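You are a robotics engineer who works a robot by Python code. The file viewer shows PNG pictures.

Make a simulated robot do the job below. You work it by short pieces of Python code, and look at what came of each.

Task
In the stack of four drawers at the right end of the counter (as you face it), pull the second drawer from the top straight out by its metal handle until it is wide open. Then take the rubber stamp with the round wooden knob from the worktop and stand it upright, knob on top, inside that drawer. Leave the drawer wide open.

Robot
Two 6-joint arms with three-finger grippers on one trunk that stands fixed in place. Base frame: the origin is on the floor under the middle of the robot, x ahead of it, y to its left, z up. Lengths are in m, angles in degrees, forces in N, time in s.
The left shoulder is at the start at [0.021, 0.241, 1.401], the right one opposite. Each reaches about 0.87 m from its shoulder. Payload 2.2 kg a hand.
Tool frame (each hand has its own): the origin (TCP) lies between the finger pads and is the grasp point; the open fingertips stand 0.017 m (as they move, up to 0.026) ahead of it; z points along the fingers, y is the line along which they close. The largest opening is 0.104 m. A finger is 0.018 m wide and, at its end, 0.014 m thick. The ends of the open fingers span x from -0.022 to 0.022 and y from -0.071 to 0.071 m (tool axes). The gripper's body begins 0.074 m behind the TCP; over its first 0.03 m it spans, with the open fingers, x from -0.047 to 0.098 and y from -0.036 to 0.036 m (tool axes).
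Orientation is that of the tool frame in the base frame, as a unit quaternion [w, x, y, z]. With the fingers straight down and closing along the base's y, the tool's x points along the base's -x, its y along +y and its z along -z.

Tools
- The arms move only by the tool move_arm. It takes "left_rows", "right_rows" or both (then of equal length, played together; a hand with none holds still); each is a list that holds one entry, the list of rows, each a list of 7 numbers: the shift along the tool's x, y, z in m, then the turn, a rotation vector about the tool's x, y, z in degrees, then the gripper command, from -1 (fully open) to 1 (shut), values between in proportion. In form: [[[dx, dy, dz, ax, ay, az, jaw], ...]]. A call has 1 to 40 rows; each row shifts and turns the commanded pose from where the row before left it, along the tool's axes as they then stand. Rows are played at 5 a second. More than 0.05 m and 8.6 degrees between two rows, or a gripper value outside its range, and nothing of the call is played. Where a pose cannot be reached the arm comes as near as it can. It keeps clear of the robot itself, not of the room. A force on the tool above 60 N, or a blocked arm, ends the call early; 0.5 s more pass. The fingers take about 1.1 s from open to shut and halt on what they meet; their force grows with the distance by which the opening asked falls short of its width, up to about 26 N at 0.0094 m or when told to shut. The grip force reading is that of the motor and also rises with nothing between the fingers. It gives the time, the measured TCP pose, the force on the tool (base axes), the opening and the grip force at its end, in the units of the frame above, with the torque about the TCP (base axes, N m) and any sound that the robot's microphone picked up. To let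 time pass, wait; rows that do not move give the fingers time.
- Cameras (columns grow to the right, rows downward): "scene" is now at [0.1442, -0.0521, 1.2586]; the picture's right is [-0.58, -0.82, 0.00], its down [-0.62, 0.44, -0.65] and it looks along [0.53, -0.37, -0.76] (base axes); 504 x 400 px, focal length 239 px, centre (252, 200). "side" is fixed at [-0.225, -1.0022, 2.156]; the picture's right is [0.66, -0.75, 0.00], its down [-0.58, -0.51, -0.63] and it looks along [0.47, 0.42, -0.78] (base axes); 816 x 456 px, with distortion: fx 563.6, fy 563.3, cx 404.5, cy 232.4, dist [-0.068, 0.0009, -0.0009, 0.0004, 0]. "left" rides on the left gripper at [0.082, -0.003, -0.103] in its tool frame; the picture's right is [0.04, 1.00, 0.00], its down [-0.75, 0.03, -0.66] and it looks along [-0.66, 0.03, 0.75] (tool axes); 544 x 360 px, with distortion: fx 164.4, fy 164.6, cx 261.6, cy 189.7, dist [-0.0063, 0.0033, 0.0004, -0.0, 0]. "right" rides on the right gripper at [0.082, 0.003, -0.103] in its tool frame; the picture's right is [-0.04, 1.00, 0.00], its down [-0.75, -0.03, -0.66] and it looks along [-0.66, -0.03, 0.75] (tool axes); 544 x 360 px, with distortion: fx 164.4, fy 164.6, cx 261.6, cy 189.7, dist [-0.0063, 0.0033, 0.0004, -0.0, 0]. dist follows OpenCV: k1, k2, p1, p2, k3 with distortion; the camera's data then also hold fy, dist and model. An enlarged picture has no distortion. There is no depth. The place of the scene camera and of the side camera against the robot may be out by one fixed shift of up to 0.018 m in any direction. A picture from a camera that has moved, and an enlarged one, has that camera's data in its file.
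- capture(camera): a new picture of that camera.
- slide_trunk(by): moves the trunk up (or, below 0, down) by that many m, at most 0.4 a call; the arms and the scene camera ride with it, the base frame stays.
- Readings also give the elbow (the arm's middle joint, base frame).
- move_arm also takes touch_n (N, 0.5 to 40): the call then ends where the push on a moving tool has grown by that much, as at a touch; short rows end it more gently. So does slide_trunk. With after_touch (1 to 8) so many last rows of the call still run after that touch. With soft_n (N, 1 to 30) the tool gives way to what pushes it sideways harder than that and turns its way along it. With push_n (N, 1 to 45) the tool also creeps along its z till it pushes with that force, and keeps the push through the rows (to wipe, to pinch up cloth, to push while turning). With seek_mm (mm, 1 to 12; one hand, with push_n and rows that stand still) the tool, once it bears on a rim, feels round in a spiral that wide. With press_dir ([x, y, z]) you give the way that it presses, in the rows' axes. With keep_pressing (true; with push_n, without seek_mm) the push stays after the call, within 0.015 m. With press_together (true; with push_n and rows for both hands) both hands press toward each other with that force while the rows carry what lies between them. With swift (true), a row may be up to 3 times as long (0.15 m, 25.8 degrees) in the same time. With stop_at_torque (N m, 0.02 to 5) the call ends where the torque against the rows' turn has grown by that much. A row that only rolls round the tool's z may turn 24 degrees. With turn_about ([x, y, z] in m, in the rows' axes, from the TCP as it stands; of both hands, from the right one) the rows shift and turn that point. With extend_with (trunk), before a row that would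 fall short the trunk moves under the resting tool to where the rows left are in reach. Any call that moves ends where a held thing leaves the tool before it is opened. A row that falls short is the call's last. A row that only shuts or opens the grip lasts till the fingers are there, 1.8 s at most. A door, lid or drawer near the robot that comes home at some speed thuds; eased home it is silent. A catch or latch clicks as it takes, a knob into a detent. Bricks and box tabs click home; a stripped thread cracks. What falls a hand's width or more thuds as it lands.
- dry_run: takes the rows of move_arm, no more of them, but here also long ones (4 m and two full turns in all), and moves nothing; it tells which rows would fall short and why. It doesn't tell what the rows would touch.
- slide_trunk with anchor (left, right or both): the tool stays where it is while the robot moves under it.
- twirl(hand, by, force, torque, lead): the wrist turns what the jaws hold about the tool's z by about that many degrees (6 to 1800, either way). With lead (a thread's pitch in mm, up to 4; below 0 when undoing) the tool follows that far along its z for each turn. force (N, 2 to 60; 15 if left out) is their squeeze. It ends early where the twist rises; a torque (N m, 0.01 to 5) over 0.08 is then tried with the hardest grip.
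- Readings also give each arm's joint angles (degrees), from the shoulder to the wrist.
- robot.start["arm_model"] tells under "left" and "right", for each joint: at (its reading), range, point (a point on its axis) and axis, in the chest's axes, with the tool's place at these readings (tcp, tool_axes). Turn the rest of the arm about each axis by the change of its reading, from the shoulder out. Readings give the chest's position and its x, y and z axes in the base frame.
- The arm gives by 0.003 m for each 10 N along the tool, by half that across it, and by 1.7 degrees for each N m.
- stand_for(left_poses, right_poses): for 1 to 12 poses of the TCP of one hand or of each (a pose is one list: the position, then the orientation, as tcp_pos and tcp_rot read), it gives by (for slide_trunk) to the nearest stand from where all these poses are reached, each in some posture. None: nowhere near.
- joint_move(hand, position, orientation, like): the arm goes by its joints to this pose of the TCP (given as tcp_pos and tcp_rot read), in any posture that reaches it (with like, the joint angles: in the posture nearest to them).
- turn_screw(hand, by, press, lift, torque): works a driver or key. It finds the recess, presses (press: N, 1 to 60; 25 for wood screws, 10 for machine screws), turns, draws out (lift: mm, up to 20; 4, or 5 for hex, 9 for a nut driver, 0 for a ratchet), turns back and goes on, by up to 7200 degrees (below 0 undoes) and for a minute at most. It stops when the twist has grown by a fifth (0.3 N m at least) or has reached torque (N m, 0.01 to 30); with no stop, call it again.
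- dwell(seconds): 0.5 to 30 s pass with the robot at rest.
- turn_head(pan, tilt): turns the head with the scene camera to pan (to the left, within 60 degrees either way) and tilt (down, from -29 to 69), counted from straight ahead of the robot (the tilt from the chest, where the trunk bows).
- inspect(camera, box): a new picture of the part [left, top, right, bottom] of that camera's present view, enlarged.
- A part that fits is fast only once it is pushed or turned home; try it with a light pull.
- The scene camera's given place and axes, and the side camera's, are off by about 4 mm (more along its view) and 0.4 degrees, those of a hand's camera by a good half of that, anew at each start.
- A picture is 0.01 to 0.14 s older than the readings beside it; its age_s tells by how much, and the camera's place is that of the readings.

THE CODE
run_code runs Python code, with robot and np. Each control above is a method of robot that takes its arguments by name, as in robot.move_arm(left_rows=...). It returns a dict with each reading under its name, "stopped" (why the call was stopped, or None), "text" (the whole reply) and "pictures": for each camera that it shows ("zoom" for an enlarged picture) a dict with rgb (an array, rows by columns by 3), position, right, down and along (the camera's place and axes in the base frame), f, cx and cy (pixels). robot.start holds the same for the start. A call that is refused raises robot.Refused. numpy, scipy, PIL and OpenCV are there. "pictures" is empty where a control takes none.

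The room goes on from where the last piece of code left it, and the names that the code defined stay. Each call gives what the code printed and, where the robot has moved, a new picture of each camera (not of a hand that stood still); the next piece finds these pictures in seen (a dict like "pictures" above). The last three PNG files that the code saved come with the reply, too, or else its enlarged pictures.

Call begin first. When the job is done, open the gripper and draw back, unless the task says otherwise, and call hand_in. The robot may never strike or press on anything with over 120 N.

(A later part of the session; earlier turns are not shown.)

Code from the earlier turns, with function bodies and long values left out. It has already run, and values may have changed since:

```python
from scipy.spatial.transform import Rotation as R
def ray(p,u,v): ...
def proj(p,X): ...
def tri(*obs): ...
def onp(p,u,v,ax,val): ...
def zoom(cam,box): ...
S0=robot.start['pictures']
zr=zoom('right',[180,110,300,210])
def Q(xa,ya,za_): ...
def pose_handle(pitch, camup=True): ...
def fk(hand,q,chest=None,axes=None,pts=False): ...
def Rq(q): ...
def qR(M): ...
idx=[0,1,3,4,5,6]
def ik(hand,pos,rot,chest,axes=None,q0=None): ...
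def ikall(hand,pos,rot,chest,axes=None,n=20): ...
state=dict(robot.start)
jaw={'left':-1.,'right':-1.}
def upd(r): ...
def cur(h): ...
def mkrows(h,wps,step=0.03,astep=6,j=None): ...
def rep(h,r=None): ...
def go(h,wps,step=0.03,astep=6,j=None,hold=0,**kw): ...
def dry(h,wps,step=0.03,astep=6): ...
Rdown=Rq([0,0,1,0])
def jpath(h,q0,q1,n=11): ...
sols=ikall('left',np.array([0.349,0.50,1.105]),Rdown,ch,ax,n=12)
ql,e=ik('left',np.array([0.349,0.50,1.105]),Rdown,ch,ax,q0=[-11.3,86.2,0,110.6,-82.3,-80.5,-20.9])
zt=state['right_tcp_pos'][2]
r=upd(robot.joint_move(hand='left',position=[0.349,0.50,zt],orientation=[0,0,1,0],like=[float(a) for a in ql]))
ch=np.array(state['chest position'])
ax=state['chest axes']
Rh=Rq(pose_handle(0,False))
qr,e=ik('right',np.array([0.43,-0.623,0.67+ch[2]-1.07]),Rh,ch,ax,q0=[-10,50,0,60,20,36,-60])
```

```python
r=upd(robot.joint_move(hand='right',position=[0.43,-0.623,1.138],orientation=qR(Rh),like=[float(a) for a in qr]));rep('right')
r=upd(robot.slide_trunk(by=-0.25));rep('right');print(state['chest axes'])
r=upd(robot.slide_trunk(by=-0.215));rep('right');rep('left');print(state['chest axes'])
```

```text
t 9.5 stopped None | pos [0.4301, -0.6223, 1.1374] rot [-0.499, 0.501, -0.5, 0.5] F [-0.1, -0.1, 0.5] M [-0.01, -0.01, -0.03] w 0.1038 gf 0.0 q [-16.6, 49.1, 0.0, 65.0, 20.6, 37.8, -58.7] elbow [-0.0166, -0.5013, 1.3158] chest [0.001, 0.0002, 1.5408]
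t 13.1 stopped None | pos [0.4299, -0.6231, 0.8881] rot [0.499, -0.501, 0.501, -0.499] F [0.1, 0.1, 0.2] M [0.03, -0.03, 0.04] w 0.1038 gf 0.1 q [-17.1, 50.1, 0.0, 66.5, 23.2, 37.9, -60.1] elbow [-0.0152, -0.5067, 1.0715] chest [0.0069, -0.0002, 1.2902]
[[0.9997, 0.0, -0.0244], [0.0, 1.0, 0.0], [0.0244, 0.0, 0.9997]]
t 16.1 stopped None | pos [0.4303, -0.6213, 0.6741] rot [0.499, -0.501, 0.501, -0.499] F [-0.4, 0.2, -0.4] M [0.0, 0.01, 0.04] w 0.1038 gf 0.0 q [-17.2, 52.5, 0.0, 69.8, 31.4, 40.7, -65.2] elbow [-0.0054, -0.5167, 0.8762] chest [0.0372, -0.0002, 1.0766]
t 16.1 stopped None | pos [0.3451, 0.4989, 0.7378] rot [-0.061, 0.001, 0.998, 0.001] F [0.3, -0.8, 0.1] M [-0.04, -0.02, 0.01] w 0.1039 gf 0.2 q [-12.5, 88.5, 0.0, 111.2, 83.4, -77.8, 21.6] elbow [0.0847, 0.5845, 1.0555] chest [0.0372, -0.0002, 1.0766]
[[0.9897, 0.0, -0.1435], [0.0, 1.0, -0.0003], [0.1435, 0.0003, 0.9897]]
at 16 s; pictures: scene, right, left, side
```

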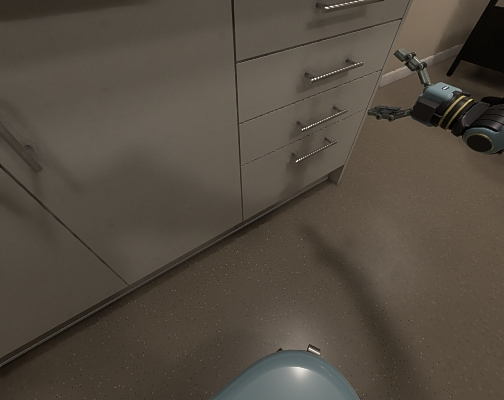

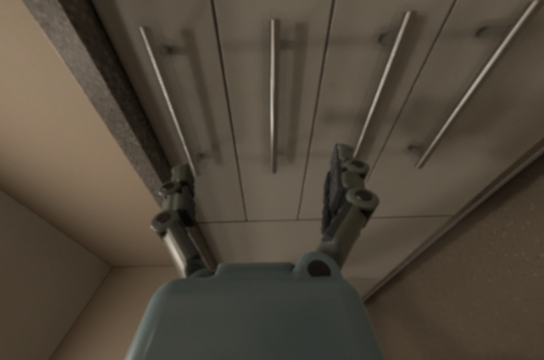

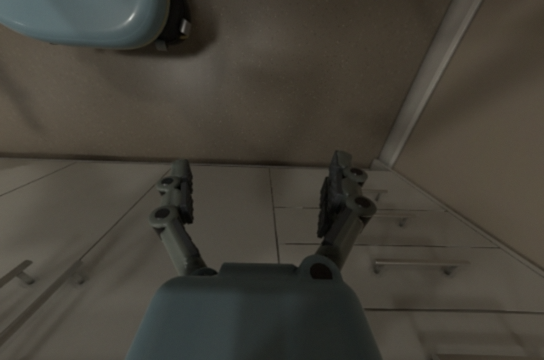

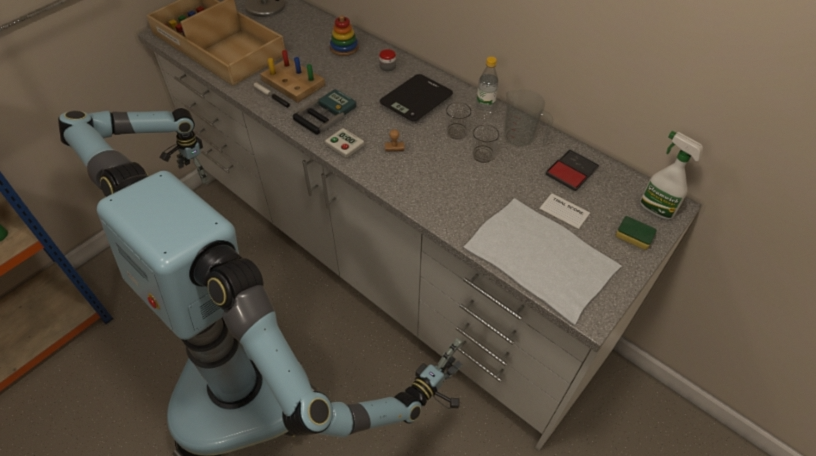

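```python
A1=zoom('right',[180,0,380,200])
Rh=np.array([[0,0,1],[-1,0,0],[0,-1,0.]]);print(Rq(pose_handle(0,False)).round(3))
go('right',[([0.51,-0.623,0.667],Rh)],step=0.02)
A2=zoom('right',[160,0,380,220])
```

```text
[[ 0.  0.  1.]
 [-1.  0.  0.]
 [ 0. -1.  0.]]
t 17.5 stopped None | pos [0.5097, -0.6251, 0.6667] rot [0.5, -0.5, 0.5, -0.5] F [-0.9, 0.8, -0.4] M [0.01, -0.03, -0.02] w 0.1038 gf 0.0 q [2.6, 45.0, 0.0, 56.8, 6.6, 37.5, -50.3] elbow [0.0608, -0.4845, 0.8329] chest [0.0373, -0.0004, 1.0767]
at 17 s; pictures: scene, right, side, 063_zoom.png, 065_zoom.png
```

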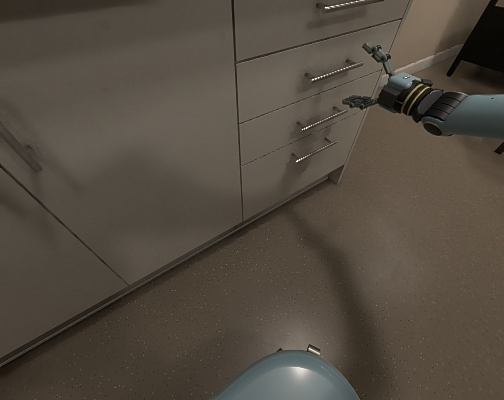

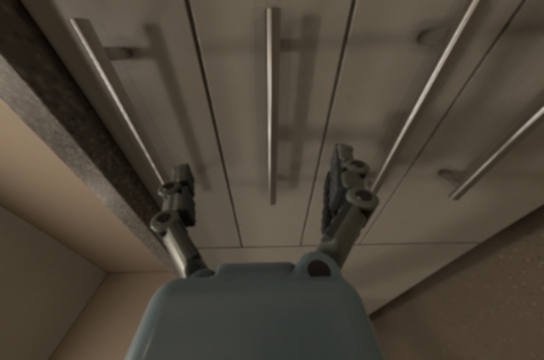

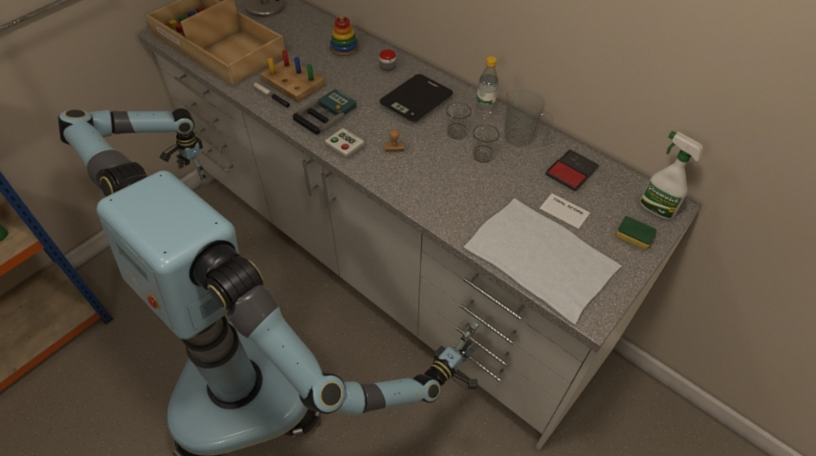

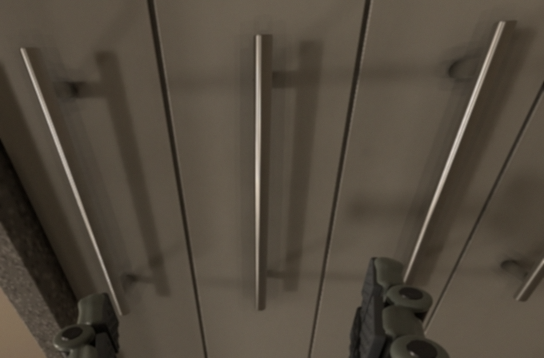

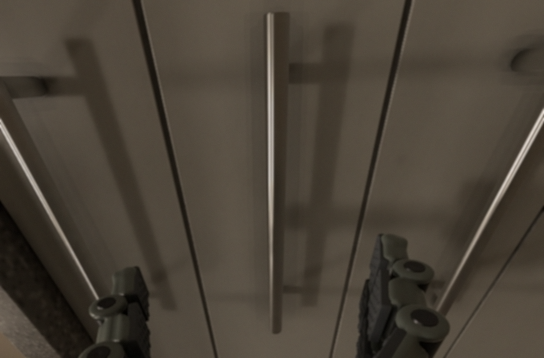

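```python
print(tri((A1,261,309),(A2,276,332)), tri((A1,261,309),(A2,276,332),(zr,331,166)))
print(tri((A1,264,35),(A2,277,13),(zr,145,173)))
for x in (0.565,0.57,0.575):
    print(x,onp(A2,276,332,0,x),onp(A2,277,13,0,x),onp(A1,261,309,0,x),onp(A1,264,35,0,x))
print(onp(A2,265,14,0,.571),onp(A2,289,14,0,.571))
```

```text
(array([ 0.5783, -0.5279,  0.6538]), array([0.0002, 0.0002])) (array([ 0.5782, -0.5286,  0.654 ]), array([0.0007, 0.0004, 0.001 ]))
(array([ 0.5793, -0.7276,  0.6539]), array([0.0008, 0.0003, 0.001 ]))
0.565 [ 0.565  -0.5417  0.6547] [ 0.565  -0.7256  0.6547] [ 0.565  -0.5372  0.6545] [ 0.565  -0.7257  0.6544]
0.57 [ 0.57   -0.5365  0.6544] [ 0.57   -0.7262  0.6544] [ 0.57   -0.5337  0.6541] [ 0.57   -0.7261  0.6541]
0.575 [ 0.575  -0.5314  0.6542] [ 0.575  -0.7268  0.6542] [ 0.575  -0.5302  0.6538] [ 0.575  -0.7266  0.6537]
[ 0.571  -0.7262  0.6594] [ 0.571  -0.7258  0.6494]
at 17 s; pictures: none, as the robot has not moved
```

```python
go('right',[([0.535,-0.628,0.654],Rh)],step=0.01,j=0.0,hold=3)
go('right',[([0.579,-0.628,0.654],Rh)],step=0.01,touch_n=5)
A3=zoom('right',[180,80,380,280])
```

```text
t 18.7 stopped None | pos [0.5348, -0.6264, 0.6524] rot [0.502, -0.5, 0.498, -0.5] F [0.4, 0.8, -0.1] M [-0.02, 0.0, 0.0] w 0.0515 gf 0.0 q [11.6, 41.5, 0.0, 46.7, -3.4, 41.1, -46.0] elbow [0.1032, -0.4719, 0.8192] chest [0.0375, -0.0004, 1.0767]
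t 21.1 stopped None | pos [0.5799, -0.6285, 0.6549] rot [-0.501, 0.497, -0.5, 0.502] F [-0.7, 0.7, -0.3] M [0.02, 0.0, -0.01] w 0.0515 gf 0.1 q [24.7, 38.2, 0.0, 33.1, -13.9, 44.7, -43.0] elbow [0.1599, -0.4514, 0.8244] chest [0.0373, -0.0004, 1.0767]
at 21 s; pictures: scene, right, side, 069_zoom.png
```

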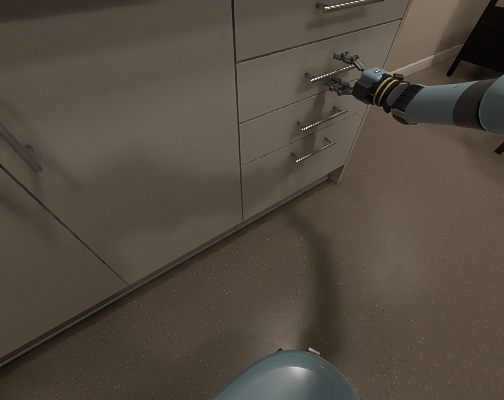

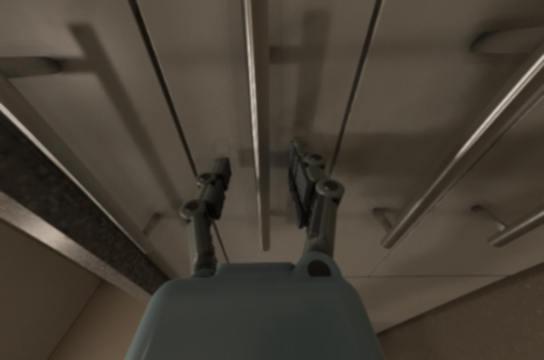

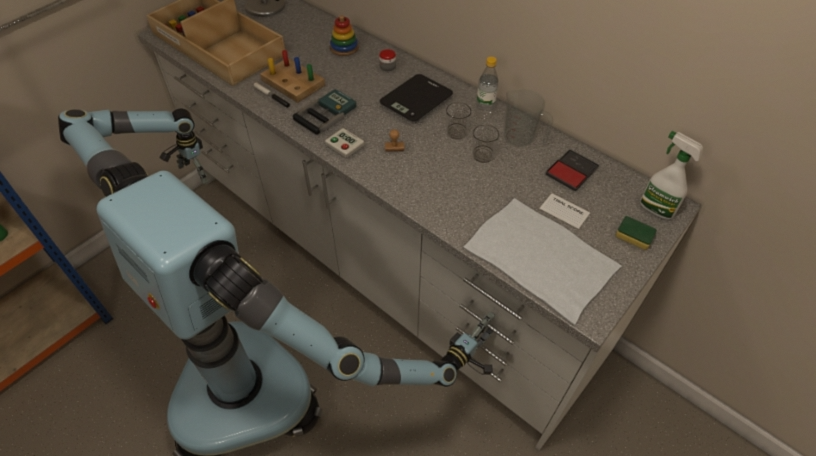

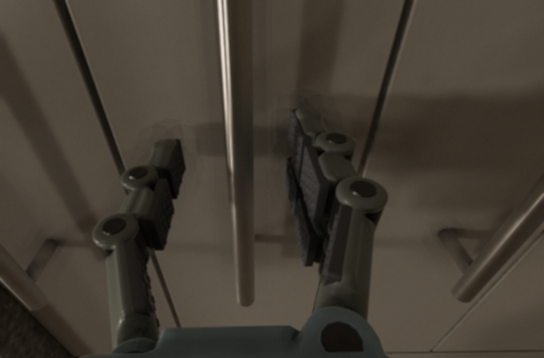

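```python
print(tri((A1,261,309),(A2,276,332),(A3,246,304)))
jaw['right']=1.
r=upd(robot.move_arm(right_rows=[[[0,0,0,0,0,0,1.]]*4]));rep('right')
p,M=cur('right')
dry('right',[([0.15,p[1],p[2]],None)],step=0.02)
A4=zoom('right',[180,80,380,280])
```

```text
(array([ 0.5785, -0.5279,  0.6542]), array([0.0006, 0.0002, 0.0008]))
t 22.7 stopped None | pos [0.5806, -0.6302, 0.6529] rot [0.497, -0.501, 0.502, -0.5] F [6.0, -2.9, -1.6] M [0.03, 0.01, 0.08] w 0.004 gf 23.0 q [24.8, 38.2, 0.0, 33.0, -14.6, 44.4, -42.5] elbow [0.1635, -0.4539, 0.826] chest [0.0381, -0.0004, 1.0791]
every row is in reach
at 23 s; pictures: scene, right, side, 073_zoom.png
```

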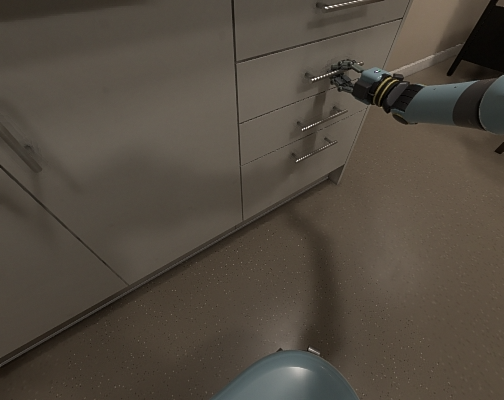

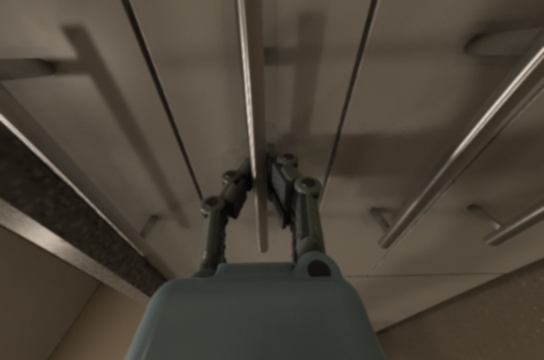

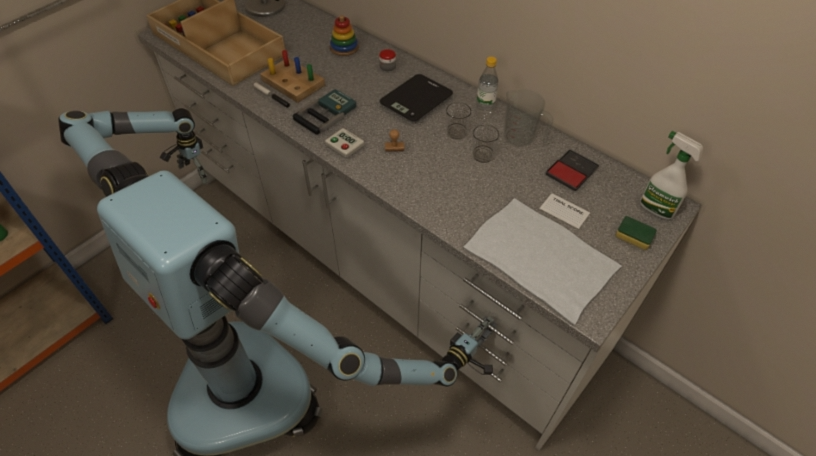

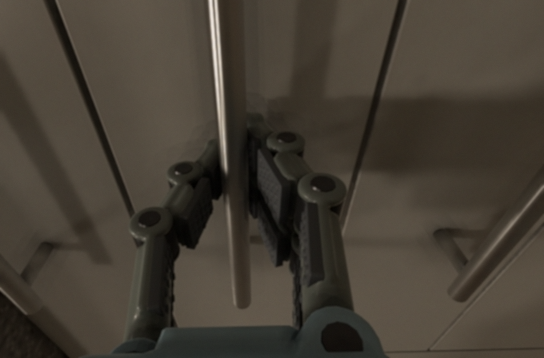

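```python
p,M=cur('right');P0=p.copy()
go('right',[([p[0]-0.06,p[1],p[2]],None)],step=0.005,touch_n=25)
A5=zoom('right',[180,80,380,280])
```

```text
t 25.7 stopped None | pos [0.5195, -0.6302, 0.6522] rot [0.498, -0.498, 0.503, -0.501] F [2.0, 2.1, -0.9] M [0.01, 0.04, -0.12] w 0.005 gf 22.3 q [7.5, 42.8, 0.0, 50.4, 1.2, 39.7, -48.0] elbow [0.0823, -0.4753, 0.8231] chest [0.0391, 0.0006, 1.0769]
at 26 s; pictures: scene, right, side, 076_zoom.png
```

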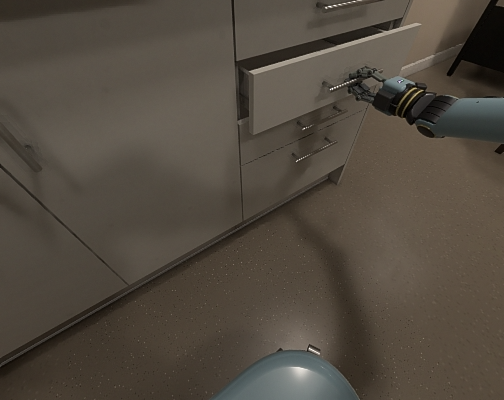

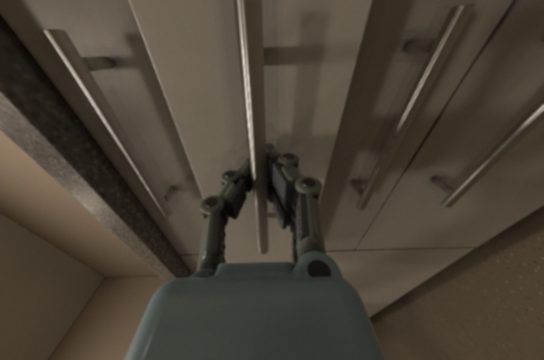

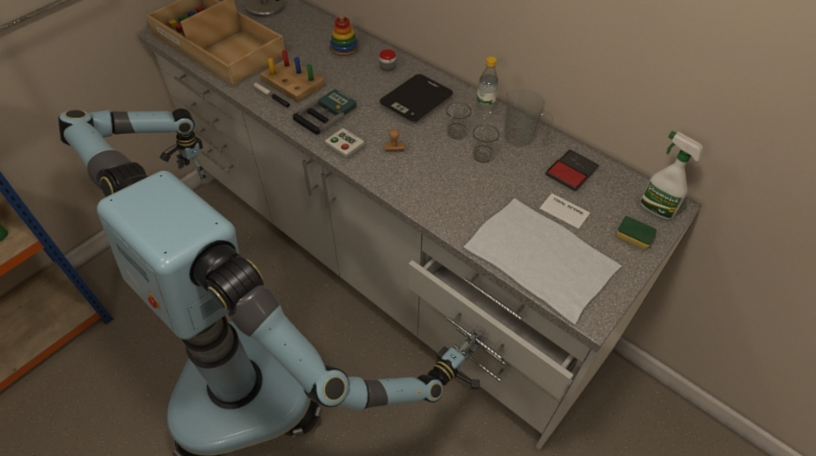

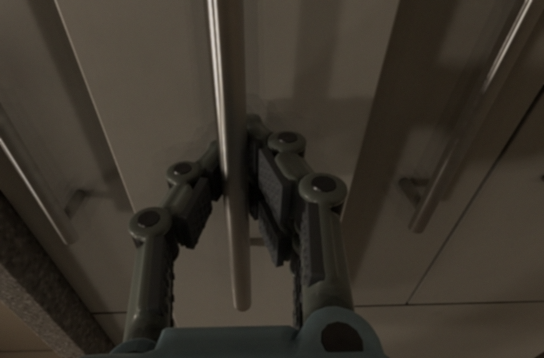

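```python
for x in (0.44,0.36,0.29):
    r=go('right',[([x,P0[1]+0.001,P0[2]],None)],step=0.005,touch_n=14)
    if r['stopped']: print(r['text']);break
```

```text
t 29.3 stopped None | pos [0.4407, -0.6297, 0.651] rot [0.499, -0.498, 0.502, -0.5] F [1.4, 3.3, -3.6] M [0.0, 0.02, -0.11] w 0.0045 gf 22.1 q [-10.7, 48.5, 0.0, 62.6, 21.7, 41.9, -59.4] elbow [0.0143, -0.4967, 0.849] chest [0.0391, 0.0004, 1.0769]
t 33.1 stopped None | pos [0.3603, -0.6288, 0.6533] rot [0.498, -0.498, 0.503, -0.5] F [4.0, -0.5, -10.7] M [0.01, 0.0, -0.13] w 0.0045 gf 22.0 q [-27.3, 53.2, 0.0, 69.7, 37.9, 49.7, -69.0] elbow [-0.0383, -0.5171, 0.8892] chest [0.0383, -0.0012, 1.077]
t 36.5 stopped None | pos [0.2905, -0.6297, 0.6525] rot [0.498, -0.499, 0.503, -0.5] F [3.0, 3.6, -13.9] M [-0.02, 0.04, -0.1] w 0.0045 gf 22.2 q [-39.2, 55.1, 0.0, 71.9, 45.0, 58.9, -72.8] elbow [-0.0653, -0.5242, 0.9193] chest [0.0382, -0.0009, 1.077]
at 37 s; pictures: scene, right, side
```

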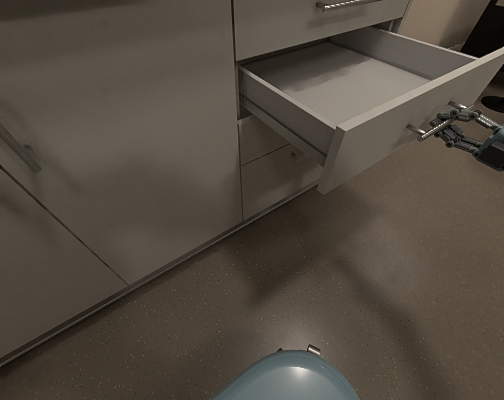

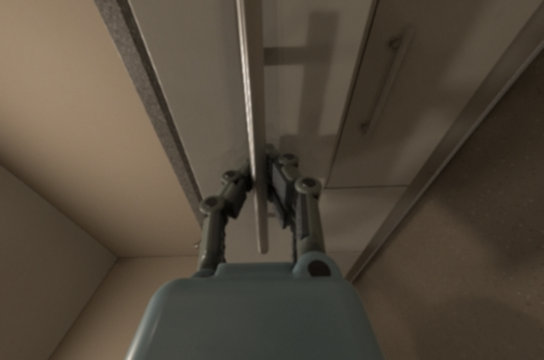

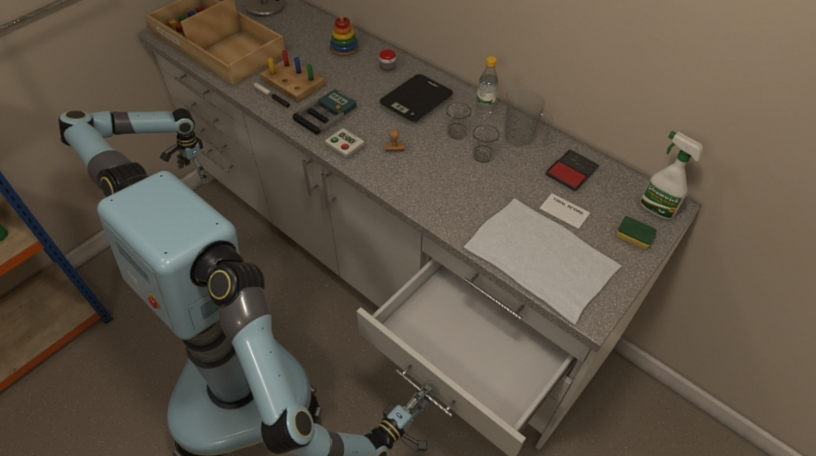

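```python
def rel(h,d,step=0.005,**kw):
    p,M=cur(h);return go(h,[(p+np.array(d),None)],step=step,**kw)
rel('right',[0,0,-0.002],hold=2)
for k in range(3):
    r=rel('right',[-0.045,0,0],step=0.004,touch_n=10)
    if r['stopped']: print(r['text']);break
```

```text
t 37.2 stopped None | pos [0.2905, -0.6297, 0.6524] rot [0.498, -0.499, 0.502, -0.501] F [2.6, 1.6, -6.2] M [-0.03, 0.01, -0.07] w 0.0045 gf 22.1 q [-38.8, 54.9, 0.0, 71.5, 44.6, 59.0, -72.5] elbow [-0.0646, -0.5204, 0.9165] chest [0.0382, 0.0003, 1.0763]
t 40.0 stopped None | pos [0.2469, -0.6297, 0.6523] rot [-0.499, 0.499, -0.501, 0.501] F [3.6, 2.0, -4.1] M [0.01, 0.03, -0.06] w 0.0045 gf 22.6 q [-44.4, 54.7, 0.0, 71.3, 46.2, 64.7, -73.2] elbow [-0.0826, -0.5214, 0.9323] chest [0.0381, 0.0004, 1.0763]
t 42.8 stopped None | pos [0.2025, -0.6291, 0.6526] rot [0.499, -0.5, 0.501, -0.501] F [2.3, -0.1, -7.5] M [0.02, 0.03, -0.03] w 0.0045 gf 21.8 q [-49.3, 53.8, 0.0, 70.2, 46.5, 70.2, -73.2] elbow [-0.0962, -0.5179, 0.9394] chest [0.0381, 0.0001, 1.0763]
t 45.6 stopped None | pos [0.1561, -0.6284, 0.6526] rot [0.499, -0.5, 0.501, -0.501] F [3.0, 0.4, -7.9] M [-0.01, 0.01, -0.01] w 0.0045 gf 22.0 q [-52.5, 51.8, 0.0, 67.6, 45.2, 75.6, -72.0] elbow [-0.1125, -0.511, 0.9436] chest [0.038, 0.0001, 1.0763]
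at 46 s; pictures: scene, right, side
```

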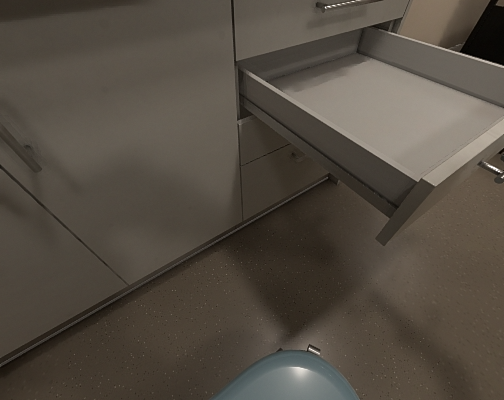

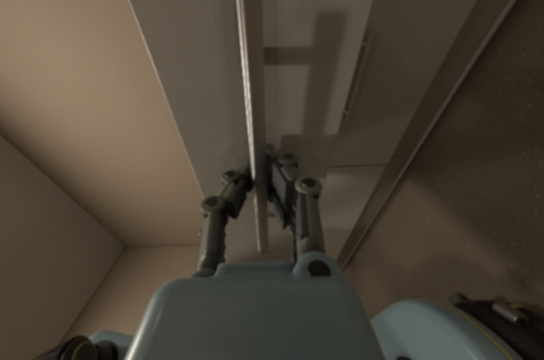

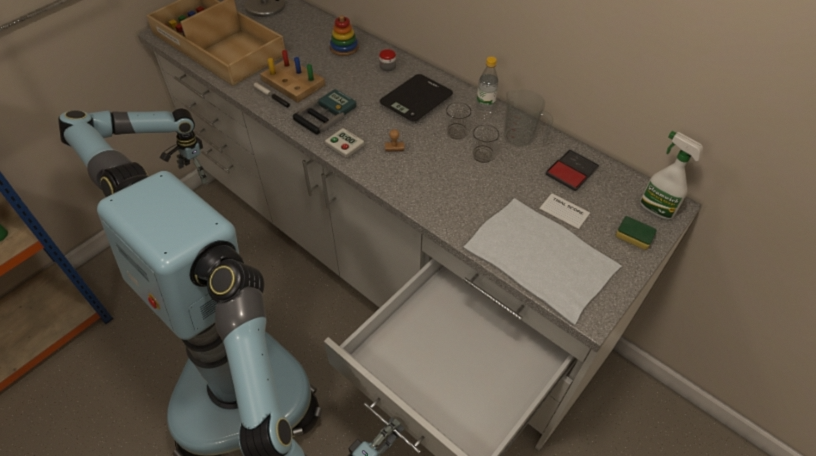

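```python
p,M=cur('right')
dry('right',[([0.03,p[1],p[2]],None)],step=0.01)
r=upd(robot.turn_head(pan=-60,tilt=55));rep('right')
```

```text
every row is in reach
t 46.9 stopped None | pos [0.156, -0.6284, 0.6526] rot [0.499, -0.5, 0.501, -0.501] F [3.3, 1.3, -8.5] M [-0.04, 0.03, -0.04] w 0.0045 gf 21.9 q [-52.5, 51.8, 0.0, 67.7, 45.3, 75.6, -72.1] elbow [-0.1125, -0.511, 0.9436] chest [0.038, 0.0001, 1.0763]
at 47 s; pictures: scene, side
```

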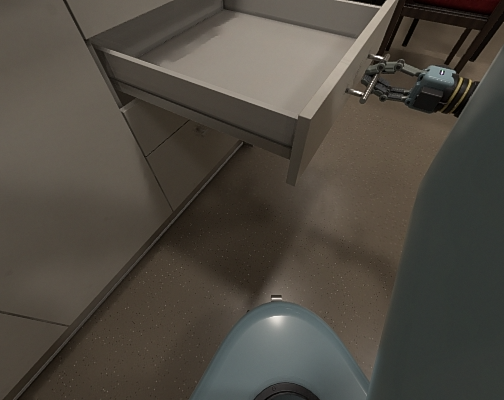

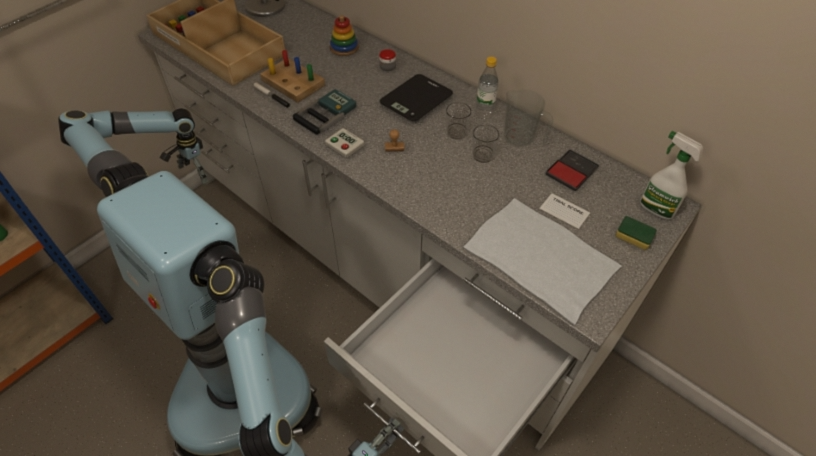

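```python
rel('right',[0,0,-0.0015],hold=2)
for k in range(2):
    r=rel('right',[-0.03,0,0],step=0.003,touch_n=8)
    if r['stopped'] or state['right_contact_force'][0]>9: print(r['text']);break
```

```text
t 47.5 stopped None | pos [0.156, -0.6284, 0.6525] rot [-0.5, 0.499, -0.5, 0.501] F [2.8, -1.2, -0.4] M [0.0, -0.01, 0.06] w 0.0045 gf 21.9 q [-52.1, 51.6, 0.0, 67.3, 45.0, 75.7, -71.8] elbow [-0.1129, -0.5099, 0.9431] chest [0.0378, 0.0007, 1.0764]
t 49.9 stopped None | pos [0.1279, -0.6297, 0.6521] rot [-0.5, 0.499, -0.5, 0.501] F [3.3, -1.0, 0.0] M [-0.01, 0.02, 0.0] w 0.0045 gf 22.1 q [-53.6, 50.0, 0.0, 64.9, 43.7, 79.2, -70.7] elbow [-0.1196, -0.5048, 0.9441] chest [0.0378, 0.0006, 1.0763]
t 52.4 stopped stopped in row 10 (right hand): the force on the tool changed by as much as was asked; the commanded pose now lies on the row's line, as far along as the tool got | pos [0.1085, -0.6287, 0.653] rot [0.501, -0.498, 0.5, -0.501] F [2.4, 0.2, 0.0] M [-0.04, 0.02, -0.05] w 0.0045 gf 21.6 q [-54.0, 48.8, 0.0, 62.9, 42.5, 81.7, -69.7] elbow [-0.1281, -0.4993, 0.9416] chest [0.0369, -0.0014, 1.0769]
time: 52.4
left_tcp_pos: [0.3443, 0.4986, 0.7375]
left_tcp_rot: [-0.063, 0.001, 0.998, 0.002]
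left_contact_force: [-0.7, 0.1, -0.4]
left_moment: [0.03, 0.01, 0.0]
left_grip_width: 0.1039
left_gripper_force: 0.1
left_joint angles: [-12.5, 88.4, 0.0, 111.2, 83.4, -77.9, 21.6]
left_elbow: [0.0825, 0.5834, 1.0533]
right_tcp_pos: [0.1085, -0.6287, 0.653]
right_tcp_rot: [0.501, -0.498, 0.5, -0.501]
right_contact_force: [2.4, 0.2, 0.0]
right_moment: [-0.04, 0.02, -0.05]
right_grip_width: 0.0045
right_gripper_force: 21.6
right_joint angles: [-54.0, 48.8, 0.0, 62.9, 42.5, 81.7, -69.7]
right_elbow: [-0.1281, -0.4993, 0.9416]
right joints allow a turn about the tool's z of: [240.0, -100.0]
trunk travel left (down, up): [-0.269, 0.473]
chest position: [0.0369, -0.0014, 1.0769]
chest axes: [[0.9895, -0.0004, -0.1442], [0.0005, 1.0, 0.0006], [0.1442, -0.0006, 0.9895]]
head pan, tilt: [-60.0, 55.0]
stopped in row 10 (right hand): the force on the tool changed by as much as was asked; the commanded pose now lies on the row's line, as far along as the tool got
at 52 s; pictures: scene, right, side
```

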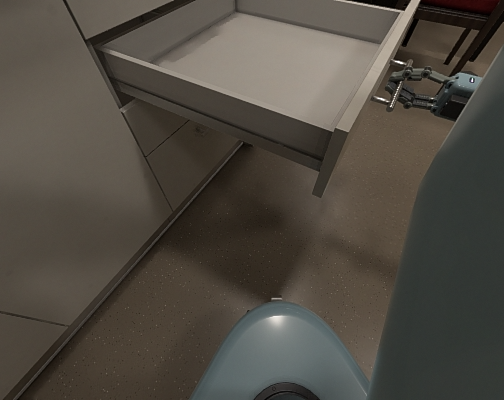

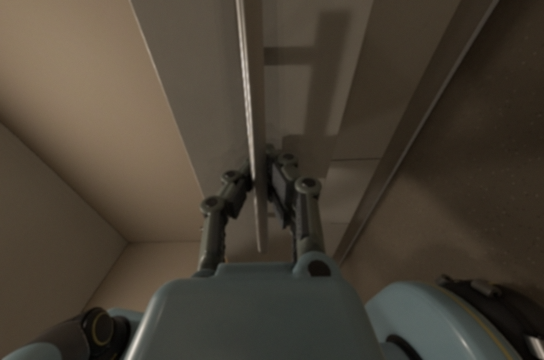

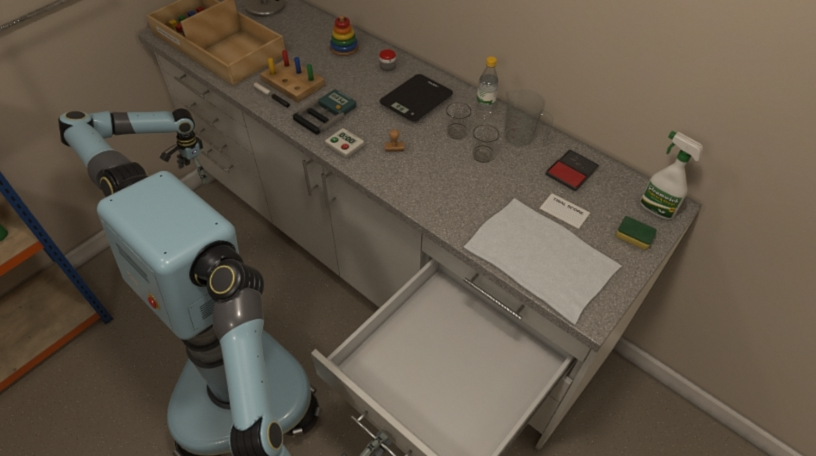

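```python
rel('right',[-0.003,0,0],step=0.001,hold=3)
rel('right',[0.002,0,0],step=0.001,hold=3)
```

```text
t 54.0 stopped None | pos [0.1084, -0.6287, 0.653] rot [-0.5, 0.498, -0.5, 0.501] F [8.4, -3.5, -2.5] M [-0.04, 0.04, 0.01] w 0.0045 gf 22.4 q [-54.3, 48.8, 0.0, 63.0, 42.7, 81.7, -69.8] elbow [-0.1286, -0.497, 0.944] chest [0.0389, -0.0004, 1.076]
t 55.2 stopped None | pos [0.1085, -0.6287, 0.653] rot [-0.5, 0.497, -0.501, 0.502] F [5.4, -3.2, 0.6] M [-0.01, 0.01, 0.01] w 0.0045 gf 21.9 q [-54.0, 48.7, 0.0, 62.8, 42.5, 81.7, -69.7] elbow [-0.1292, -0.4995, 0.9402] chest [0.0385, -0.0001, 1.076]
at 55 s; pictures: scene, side
```

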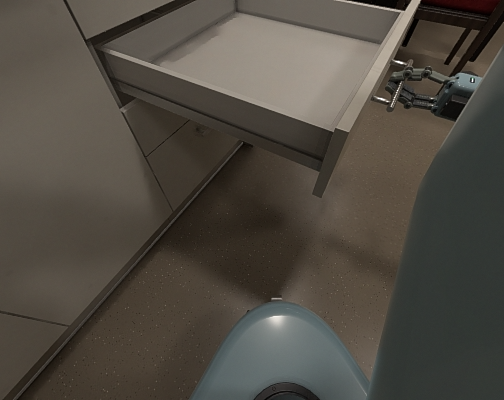

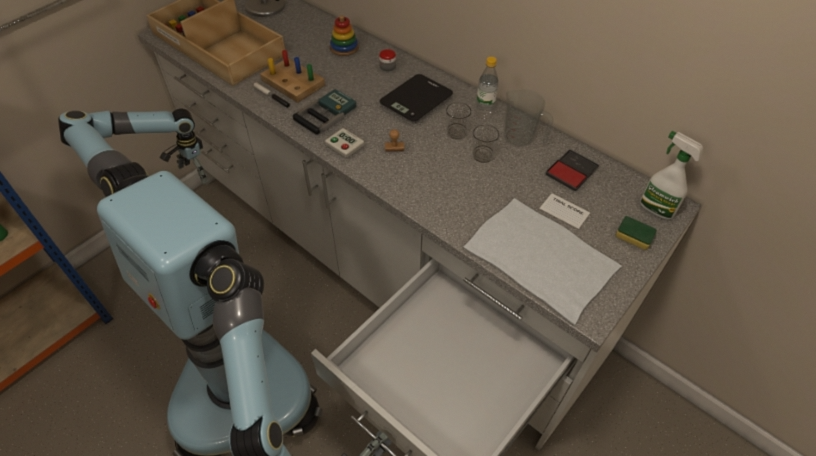

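```python
for j in (0.85,0.6,0.0):
    jaw['right']=j
    r=upd(robot.move_arm(right_rows=[[[0,0,0,0,0,0,j]]*2]));rep('right')
p,M=cur('right')
dry('right',[(p+[-0.055,0,0],None)],step=0.01)
rel('right',[-0.055,0,0],step=0.005,touch_n=6)
```

```text
t 56.7 stopped None | pos [0.1069, -0.6298, 0.6516] rot [0.5, -0.499, 0.501, -0.5] F [-0.2, 0.1, -0.5] M [0.0, -0.03, -0.02] w 0.0082 gf 0.1 q [-54.1, 48.7, 0.0, 62.8, 42.5, 81.7, -69.7] elbow [-0.1292, -0.4995, 0.9402] chest [0.0378, 0.001, 1.0762]
t 57.5 stopped None | pos [0.1071, -0.6298, 0.6513] rot [0.5, -0.499, 0.501, -0.5] F [0.5, 0.0, 0.3] M [0.02, 0.0, 0.0] w 0.0207 gf 0.1 q [-54.0, 48.7, 0.0, 62.8, 42.5, 81.7, -69.6] elbow [-0.1292, -0.4995, 0.9402] chest [0.0379, 0.001, 1.0762]
t 58.7 stopped None | pos [0.1071, -0.6298, 0.6517] rot [0.5, -0.499, 0.501, -0.5] F [0.1, 0.0, -0.2] M [0.01, -0.01, -0.04] w 0.0519 gf 0.0 q [-54.2, 48.8, 0.0, 62.9, 42.6, 81.7, -69.7] elbow [-0.1283, -0.4995, 0.9444] chest [0.0378, 0.001, 1.0762]
every row is in reach
t 61.3 stopped None | pos [0.0508, -0.6275, 0.6532] rot [0.5, -0.499, 0.501, -0.5] F [-0.1, -0.8, 0.0] M [0.0, 0.01, 0.02] w 0.0519 gf 0.1 q [-54.1, 44.8, 0.0, 55.1, 38.8, 88.9, -66.2] elbow [-0.1464, -0.4828, 0.9316] chest [0.0378, 0.001, 1.0762]
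at 61 s; pictures: scene, right, side
```

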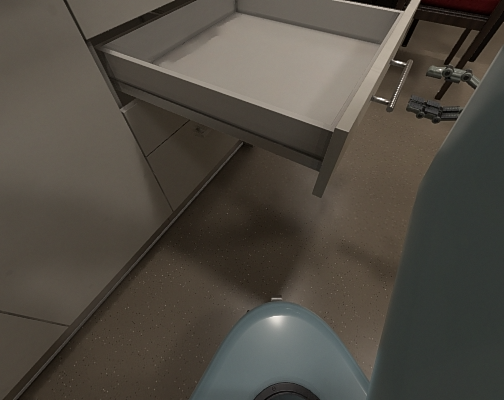

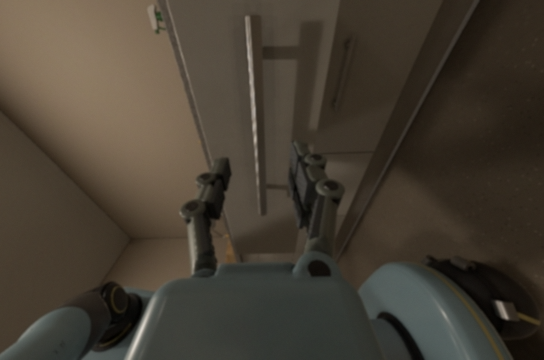

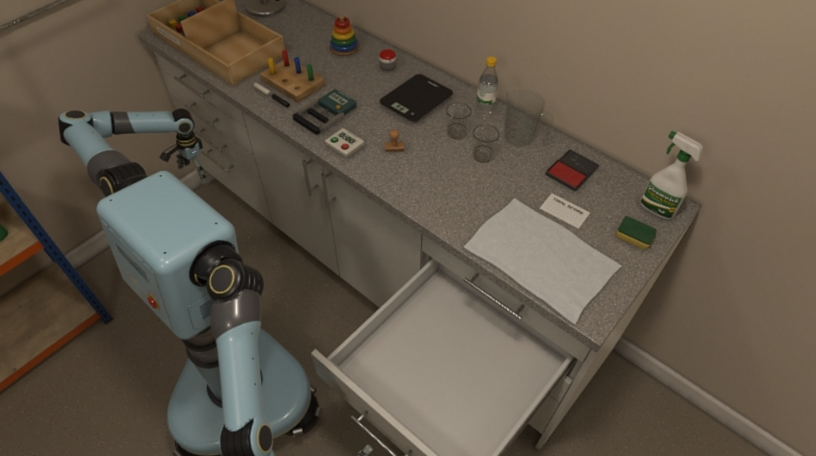

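```python
D1=robot.capture(camera='scene')['pictures']['scene']
r=upd(robot.slide_trunk(by=0.27));rep('right');rep('left');print(state['chest axes'])
r=upd(robot.turn_head(pan=-35,tilt=50))
def tiltR(tilt,yaw,camtop=False):
    s,c=np.sin(np.radians(tilt)),np.cos(np.radians(tilt))
    z=np.array([s,0,-c]);x=np.array([-c,0,-s])
    if camtop:x=-x
    M=np.array([x,np.cross(z,x),z]).T
    return R.from_euler('z',yaw,degrees=True).as_matrix()@M
def chest_at(z):
    x=np.interp(z,[1.077,1.29,1.40],[0.037,0.007,0.001]);a=np.interp(z,[1.077,1.29,1.40],[0.144,0.024,0.005])
    return np.array([x,0,z]),[[np.cos(a),0,-np.sin(a)],[0,1,0],[np.sin(a),0,np.cos(a)]]
K=np.array([0.765,-0.096,0.966])
for zc_ in (1.2,1.28):
  c,a=chest_at(zc_)
  for tilt in (35,45):
    for top in (False,True):
      print(zc_,tilt,top,'pick',[s[idx].round(0) for s in ikall('right',K,tiltR(tilt,10,top),c,a,n=6)],'place',[s[idx].round(0) for s in ikall('right',np.array([0.40,-0.62,0.66]),tiltR(tilt,-40,top),c,a,n=6)])
```

```text
t 65.2 stopped None | pos [0.0497, -0.6279, 0.9219] rot [0.5, -0.499, 0.501, -0.5] F [0.1, -0.5, 0.4] M [0.02, -0.01, 0.01] w 0.0519 gf 0.1 q [-61.6, 46.9, 0.0, 59.9, 40.8, 84.3, -68.3] elbow [-0.169, -0.4911, 1.2102] chest [0.0031, -0.0002, 1.3465]
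t 65.2 stopped None | pos [0.344, 0.4999, 1.0058] rot [-0.061, 0.001, 0.998, 0.001] F [-0.5, 0.0, 0.2] M [0.0, -0.01, 0.01] w 0.1039 gf 0.1 q [1.3, 62.9, 0.0, 105.2, 65.4, -104.2, 13.8] elbow [0.0567, 0.5453, 1.1898] chest [0.0031, -0.0002, 1.3465]
[[0.9999, 0.0, -0.0119], [0.0, 1.0, 0.0], [0.0119, 0.0, 0.9999]]
1.2 35 False pick [] place [array([  -8.,   45.,   80., -160.,   44., -132.]), array([ -8.,  45.,  80.,  20., -44.,  48.])]
1.2 35 True pick [] place [array([  -8.,   45.,   80.,   20.,  -44., -132.]), array([  -8.,   45.,   80., -160.,   44.,   48.])]
1.2 45 False pick [] place [array([-11.,  42.,  81.,   3., -36.,  61.])]
1.2 45 True pick [] place [array([ -11.,   42.,   81.,    3.,  -36., -119.])]
1.28 35 False pick [] place [array([   1.,   34.,   58., -163.,   32., -144.]), array([  1.,  34.,  58.,  17., -32.,  36.])]
1.28 35 True pick [] place [array([   1.,   34.,   58., -163.,   32.,   36.]), array([   1.,   34.,   58.,   17.,  -32., -144.])]
1.28 45 False pick [] place [array([ -2.,  32.,  59.,  -4., -23.,  55.])]
1.28 45 True pick [] place [array([  -2.,   32.,   59.,   -4.,  -23., -125.])]
at 66 s; pictures: scene, right, left, side
```

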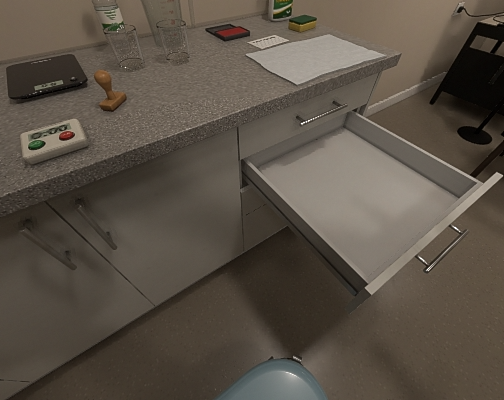

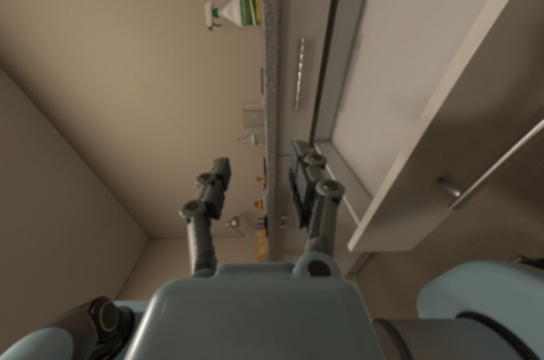

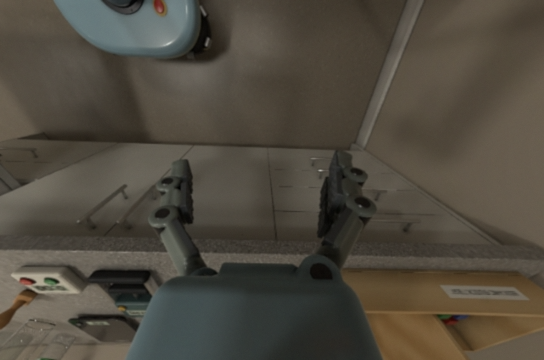

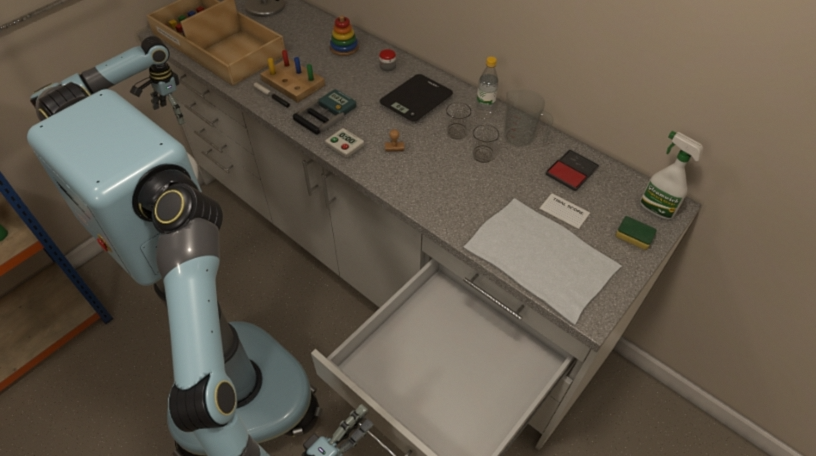

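```python
for zc_ in (1.2,1.28,1.345):
  c,a=chest_at(zc_)
  for tilt in (35,45,55):
      q,e=ik('right',K,tiltR(tilt,10),c,a,q0=[60,-10,0,40,0,-60,0])
      print(zc_,tilt,q[idx].round(0),round(e,4))
for tilt in (25,35,45,55):
    print(tilt,robot.stand_for(right_poses=[list(map(float,K))+qR(tiltR(tilt,10))])['by'])
```

```text
1.2 35 [ 64. -13.  51.  -6. -76.  -2.] 0.0
1.2 45 [ 55. -13.  63.  -7. -69.  -3.] 0.0
1.2 55 [ 49. -14.  69.  -6. -60.  -5.] 0.0
1.28 35 [ 61. -12.  37.  -6. -62.  -1.] 0.0
1.28 45 [ 51. -12.  50.  -6. -56.  -3.] 0.0
1.28 55 [ 45. -12.  57.  -5. -46.  -4.] 0.0
1.345 35 [ 67. -11.  11.  -5. -42.   1.] 0.0029
1.345 45 [ 52. -11.  35.  -6. -43.  -1.] 0.0
1.345 55 [ 45. -11.  43.  -5. -33.  -3.] 0.0
25 None
35 -0.3
45 -0.3
55 -0.4
at 66 s; pictures: scene, side
```

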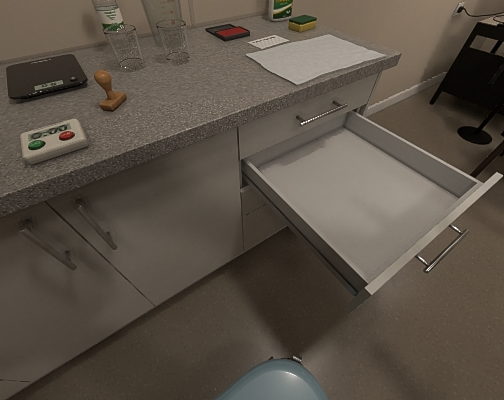

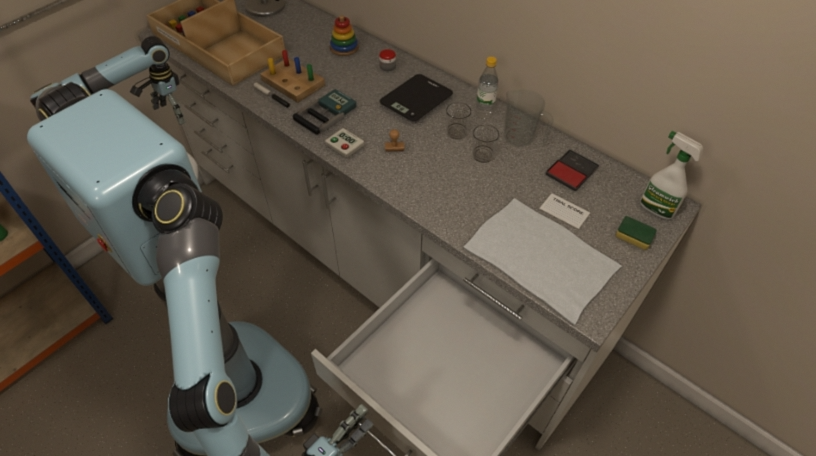

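```python
off=np.array([0.007,-0.005,-0.016])
sd=S0['side']
for n,(u,v) in {'glass1':(457,131),'glass2':(483,154),'watch':(345,143),'scale corner':(406,120)}.items(): print(n,onp(sd,u,v,2,0.922)+off)
for tilt in (35,45):
  for yaw in (20,30,40,50):
    c,a=chest_at(1.22)
    q,e=ik('right',K,tiltR(tilt,yaw),c,a,q0=[60,-10,0,40,0,-60,0])
    print(tilt,yaw,q[idx].round(0),round(e,4),robot.stand_for(right_poses=[list(map(float,K))+qR(tiltR(tilt,yaw))])['by'])
D2=robot.capture(camera='scene')['pictures']['scene']
print('floor far-right corner',tri((D1,236,12),(D2,346,126)))
print('front top-left',tri((D1,342,131),(D2,369,292)))
```

```text
glass1 [ 0.9724 -0.1877  0.906 ]
glass2 [ 0.9399 -0.3182  0.906 ]
watch [0.6853 0.0485 0.906 ]
scale corner [ 0.9026 -0.024   0.906 ]
35 20 [ 63. -10.  48.   2. -73. -13.] 0.0 -0.3
35 30 [ 65.  -8.  45.  10. -74. -24.] 0.0 -0.3
35 40 [ 68.  -6.  38.  17. -74. -36.] 0.0 -0.3
35 50 [ 74.  -5.  25.  24. -72. -49.] 0.0 -0.4
45 20 [ 55. -10.  59.   4. -67. -15.] 0.0 -0.3
45 30 [ 57.  -7.  56.  15. -68. -26.] 0.0 -0.3
45 40 [ 60.  -5.  50.  24. -70. -38.] 0.0 -0.4
45 50 [ 65.  -3.  40.  32. -71. -50.] 0.0 -0.4
floor far-right corner (array([ 0.6548, -0.8943,  0.623 ]), array([0.005, 0.005]))
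front top-left (array([ 0.1465, -0.3346,  0.7252]), array([0., 0.]))
at 66 s; pictures: scene, side
```

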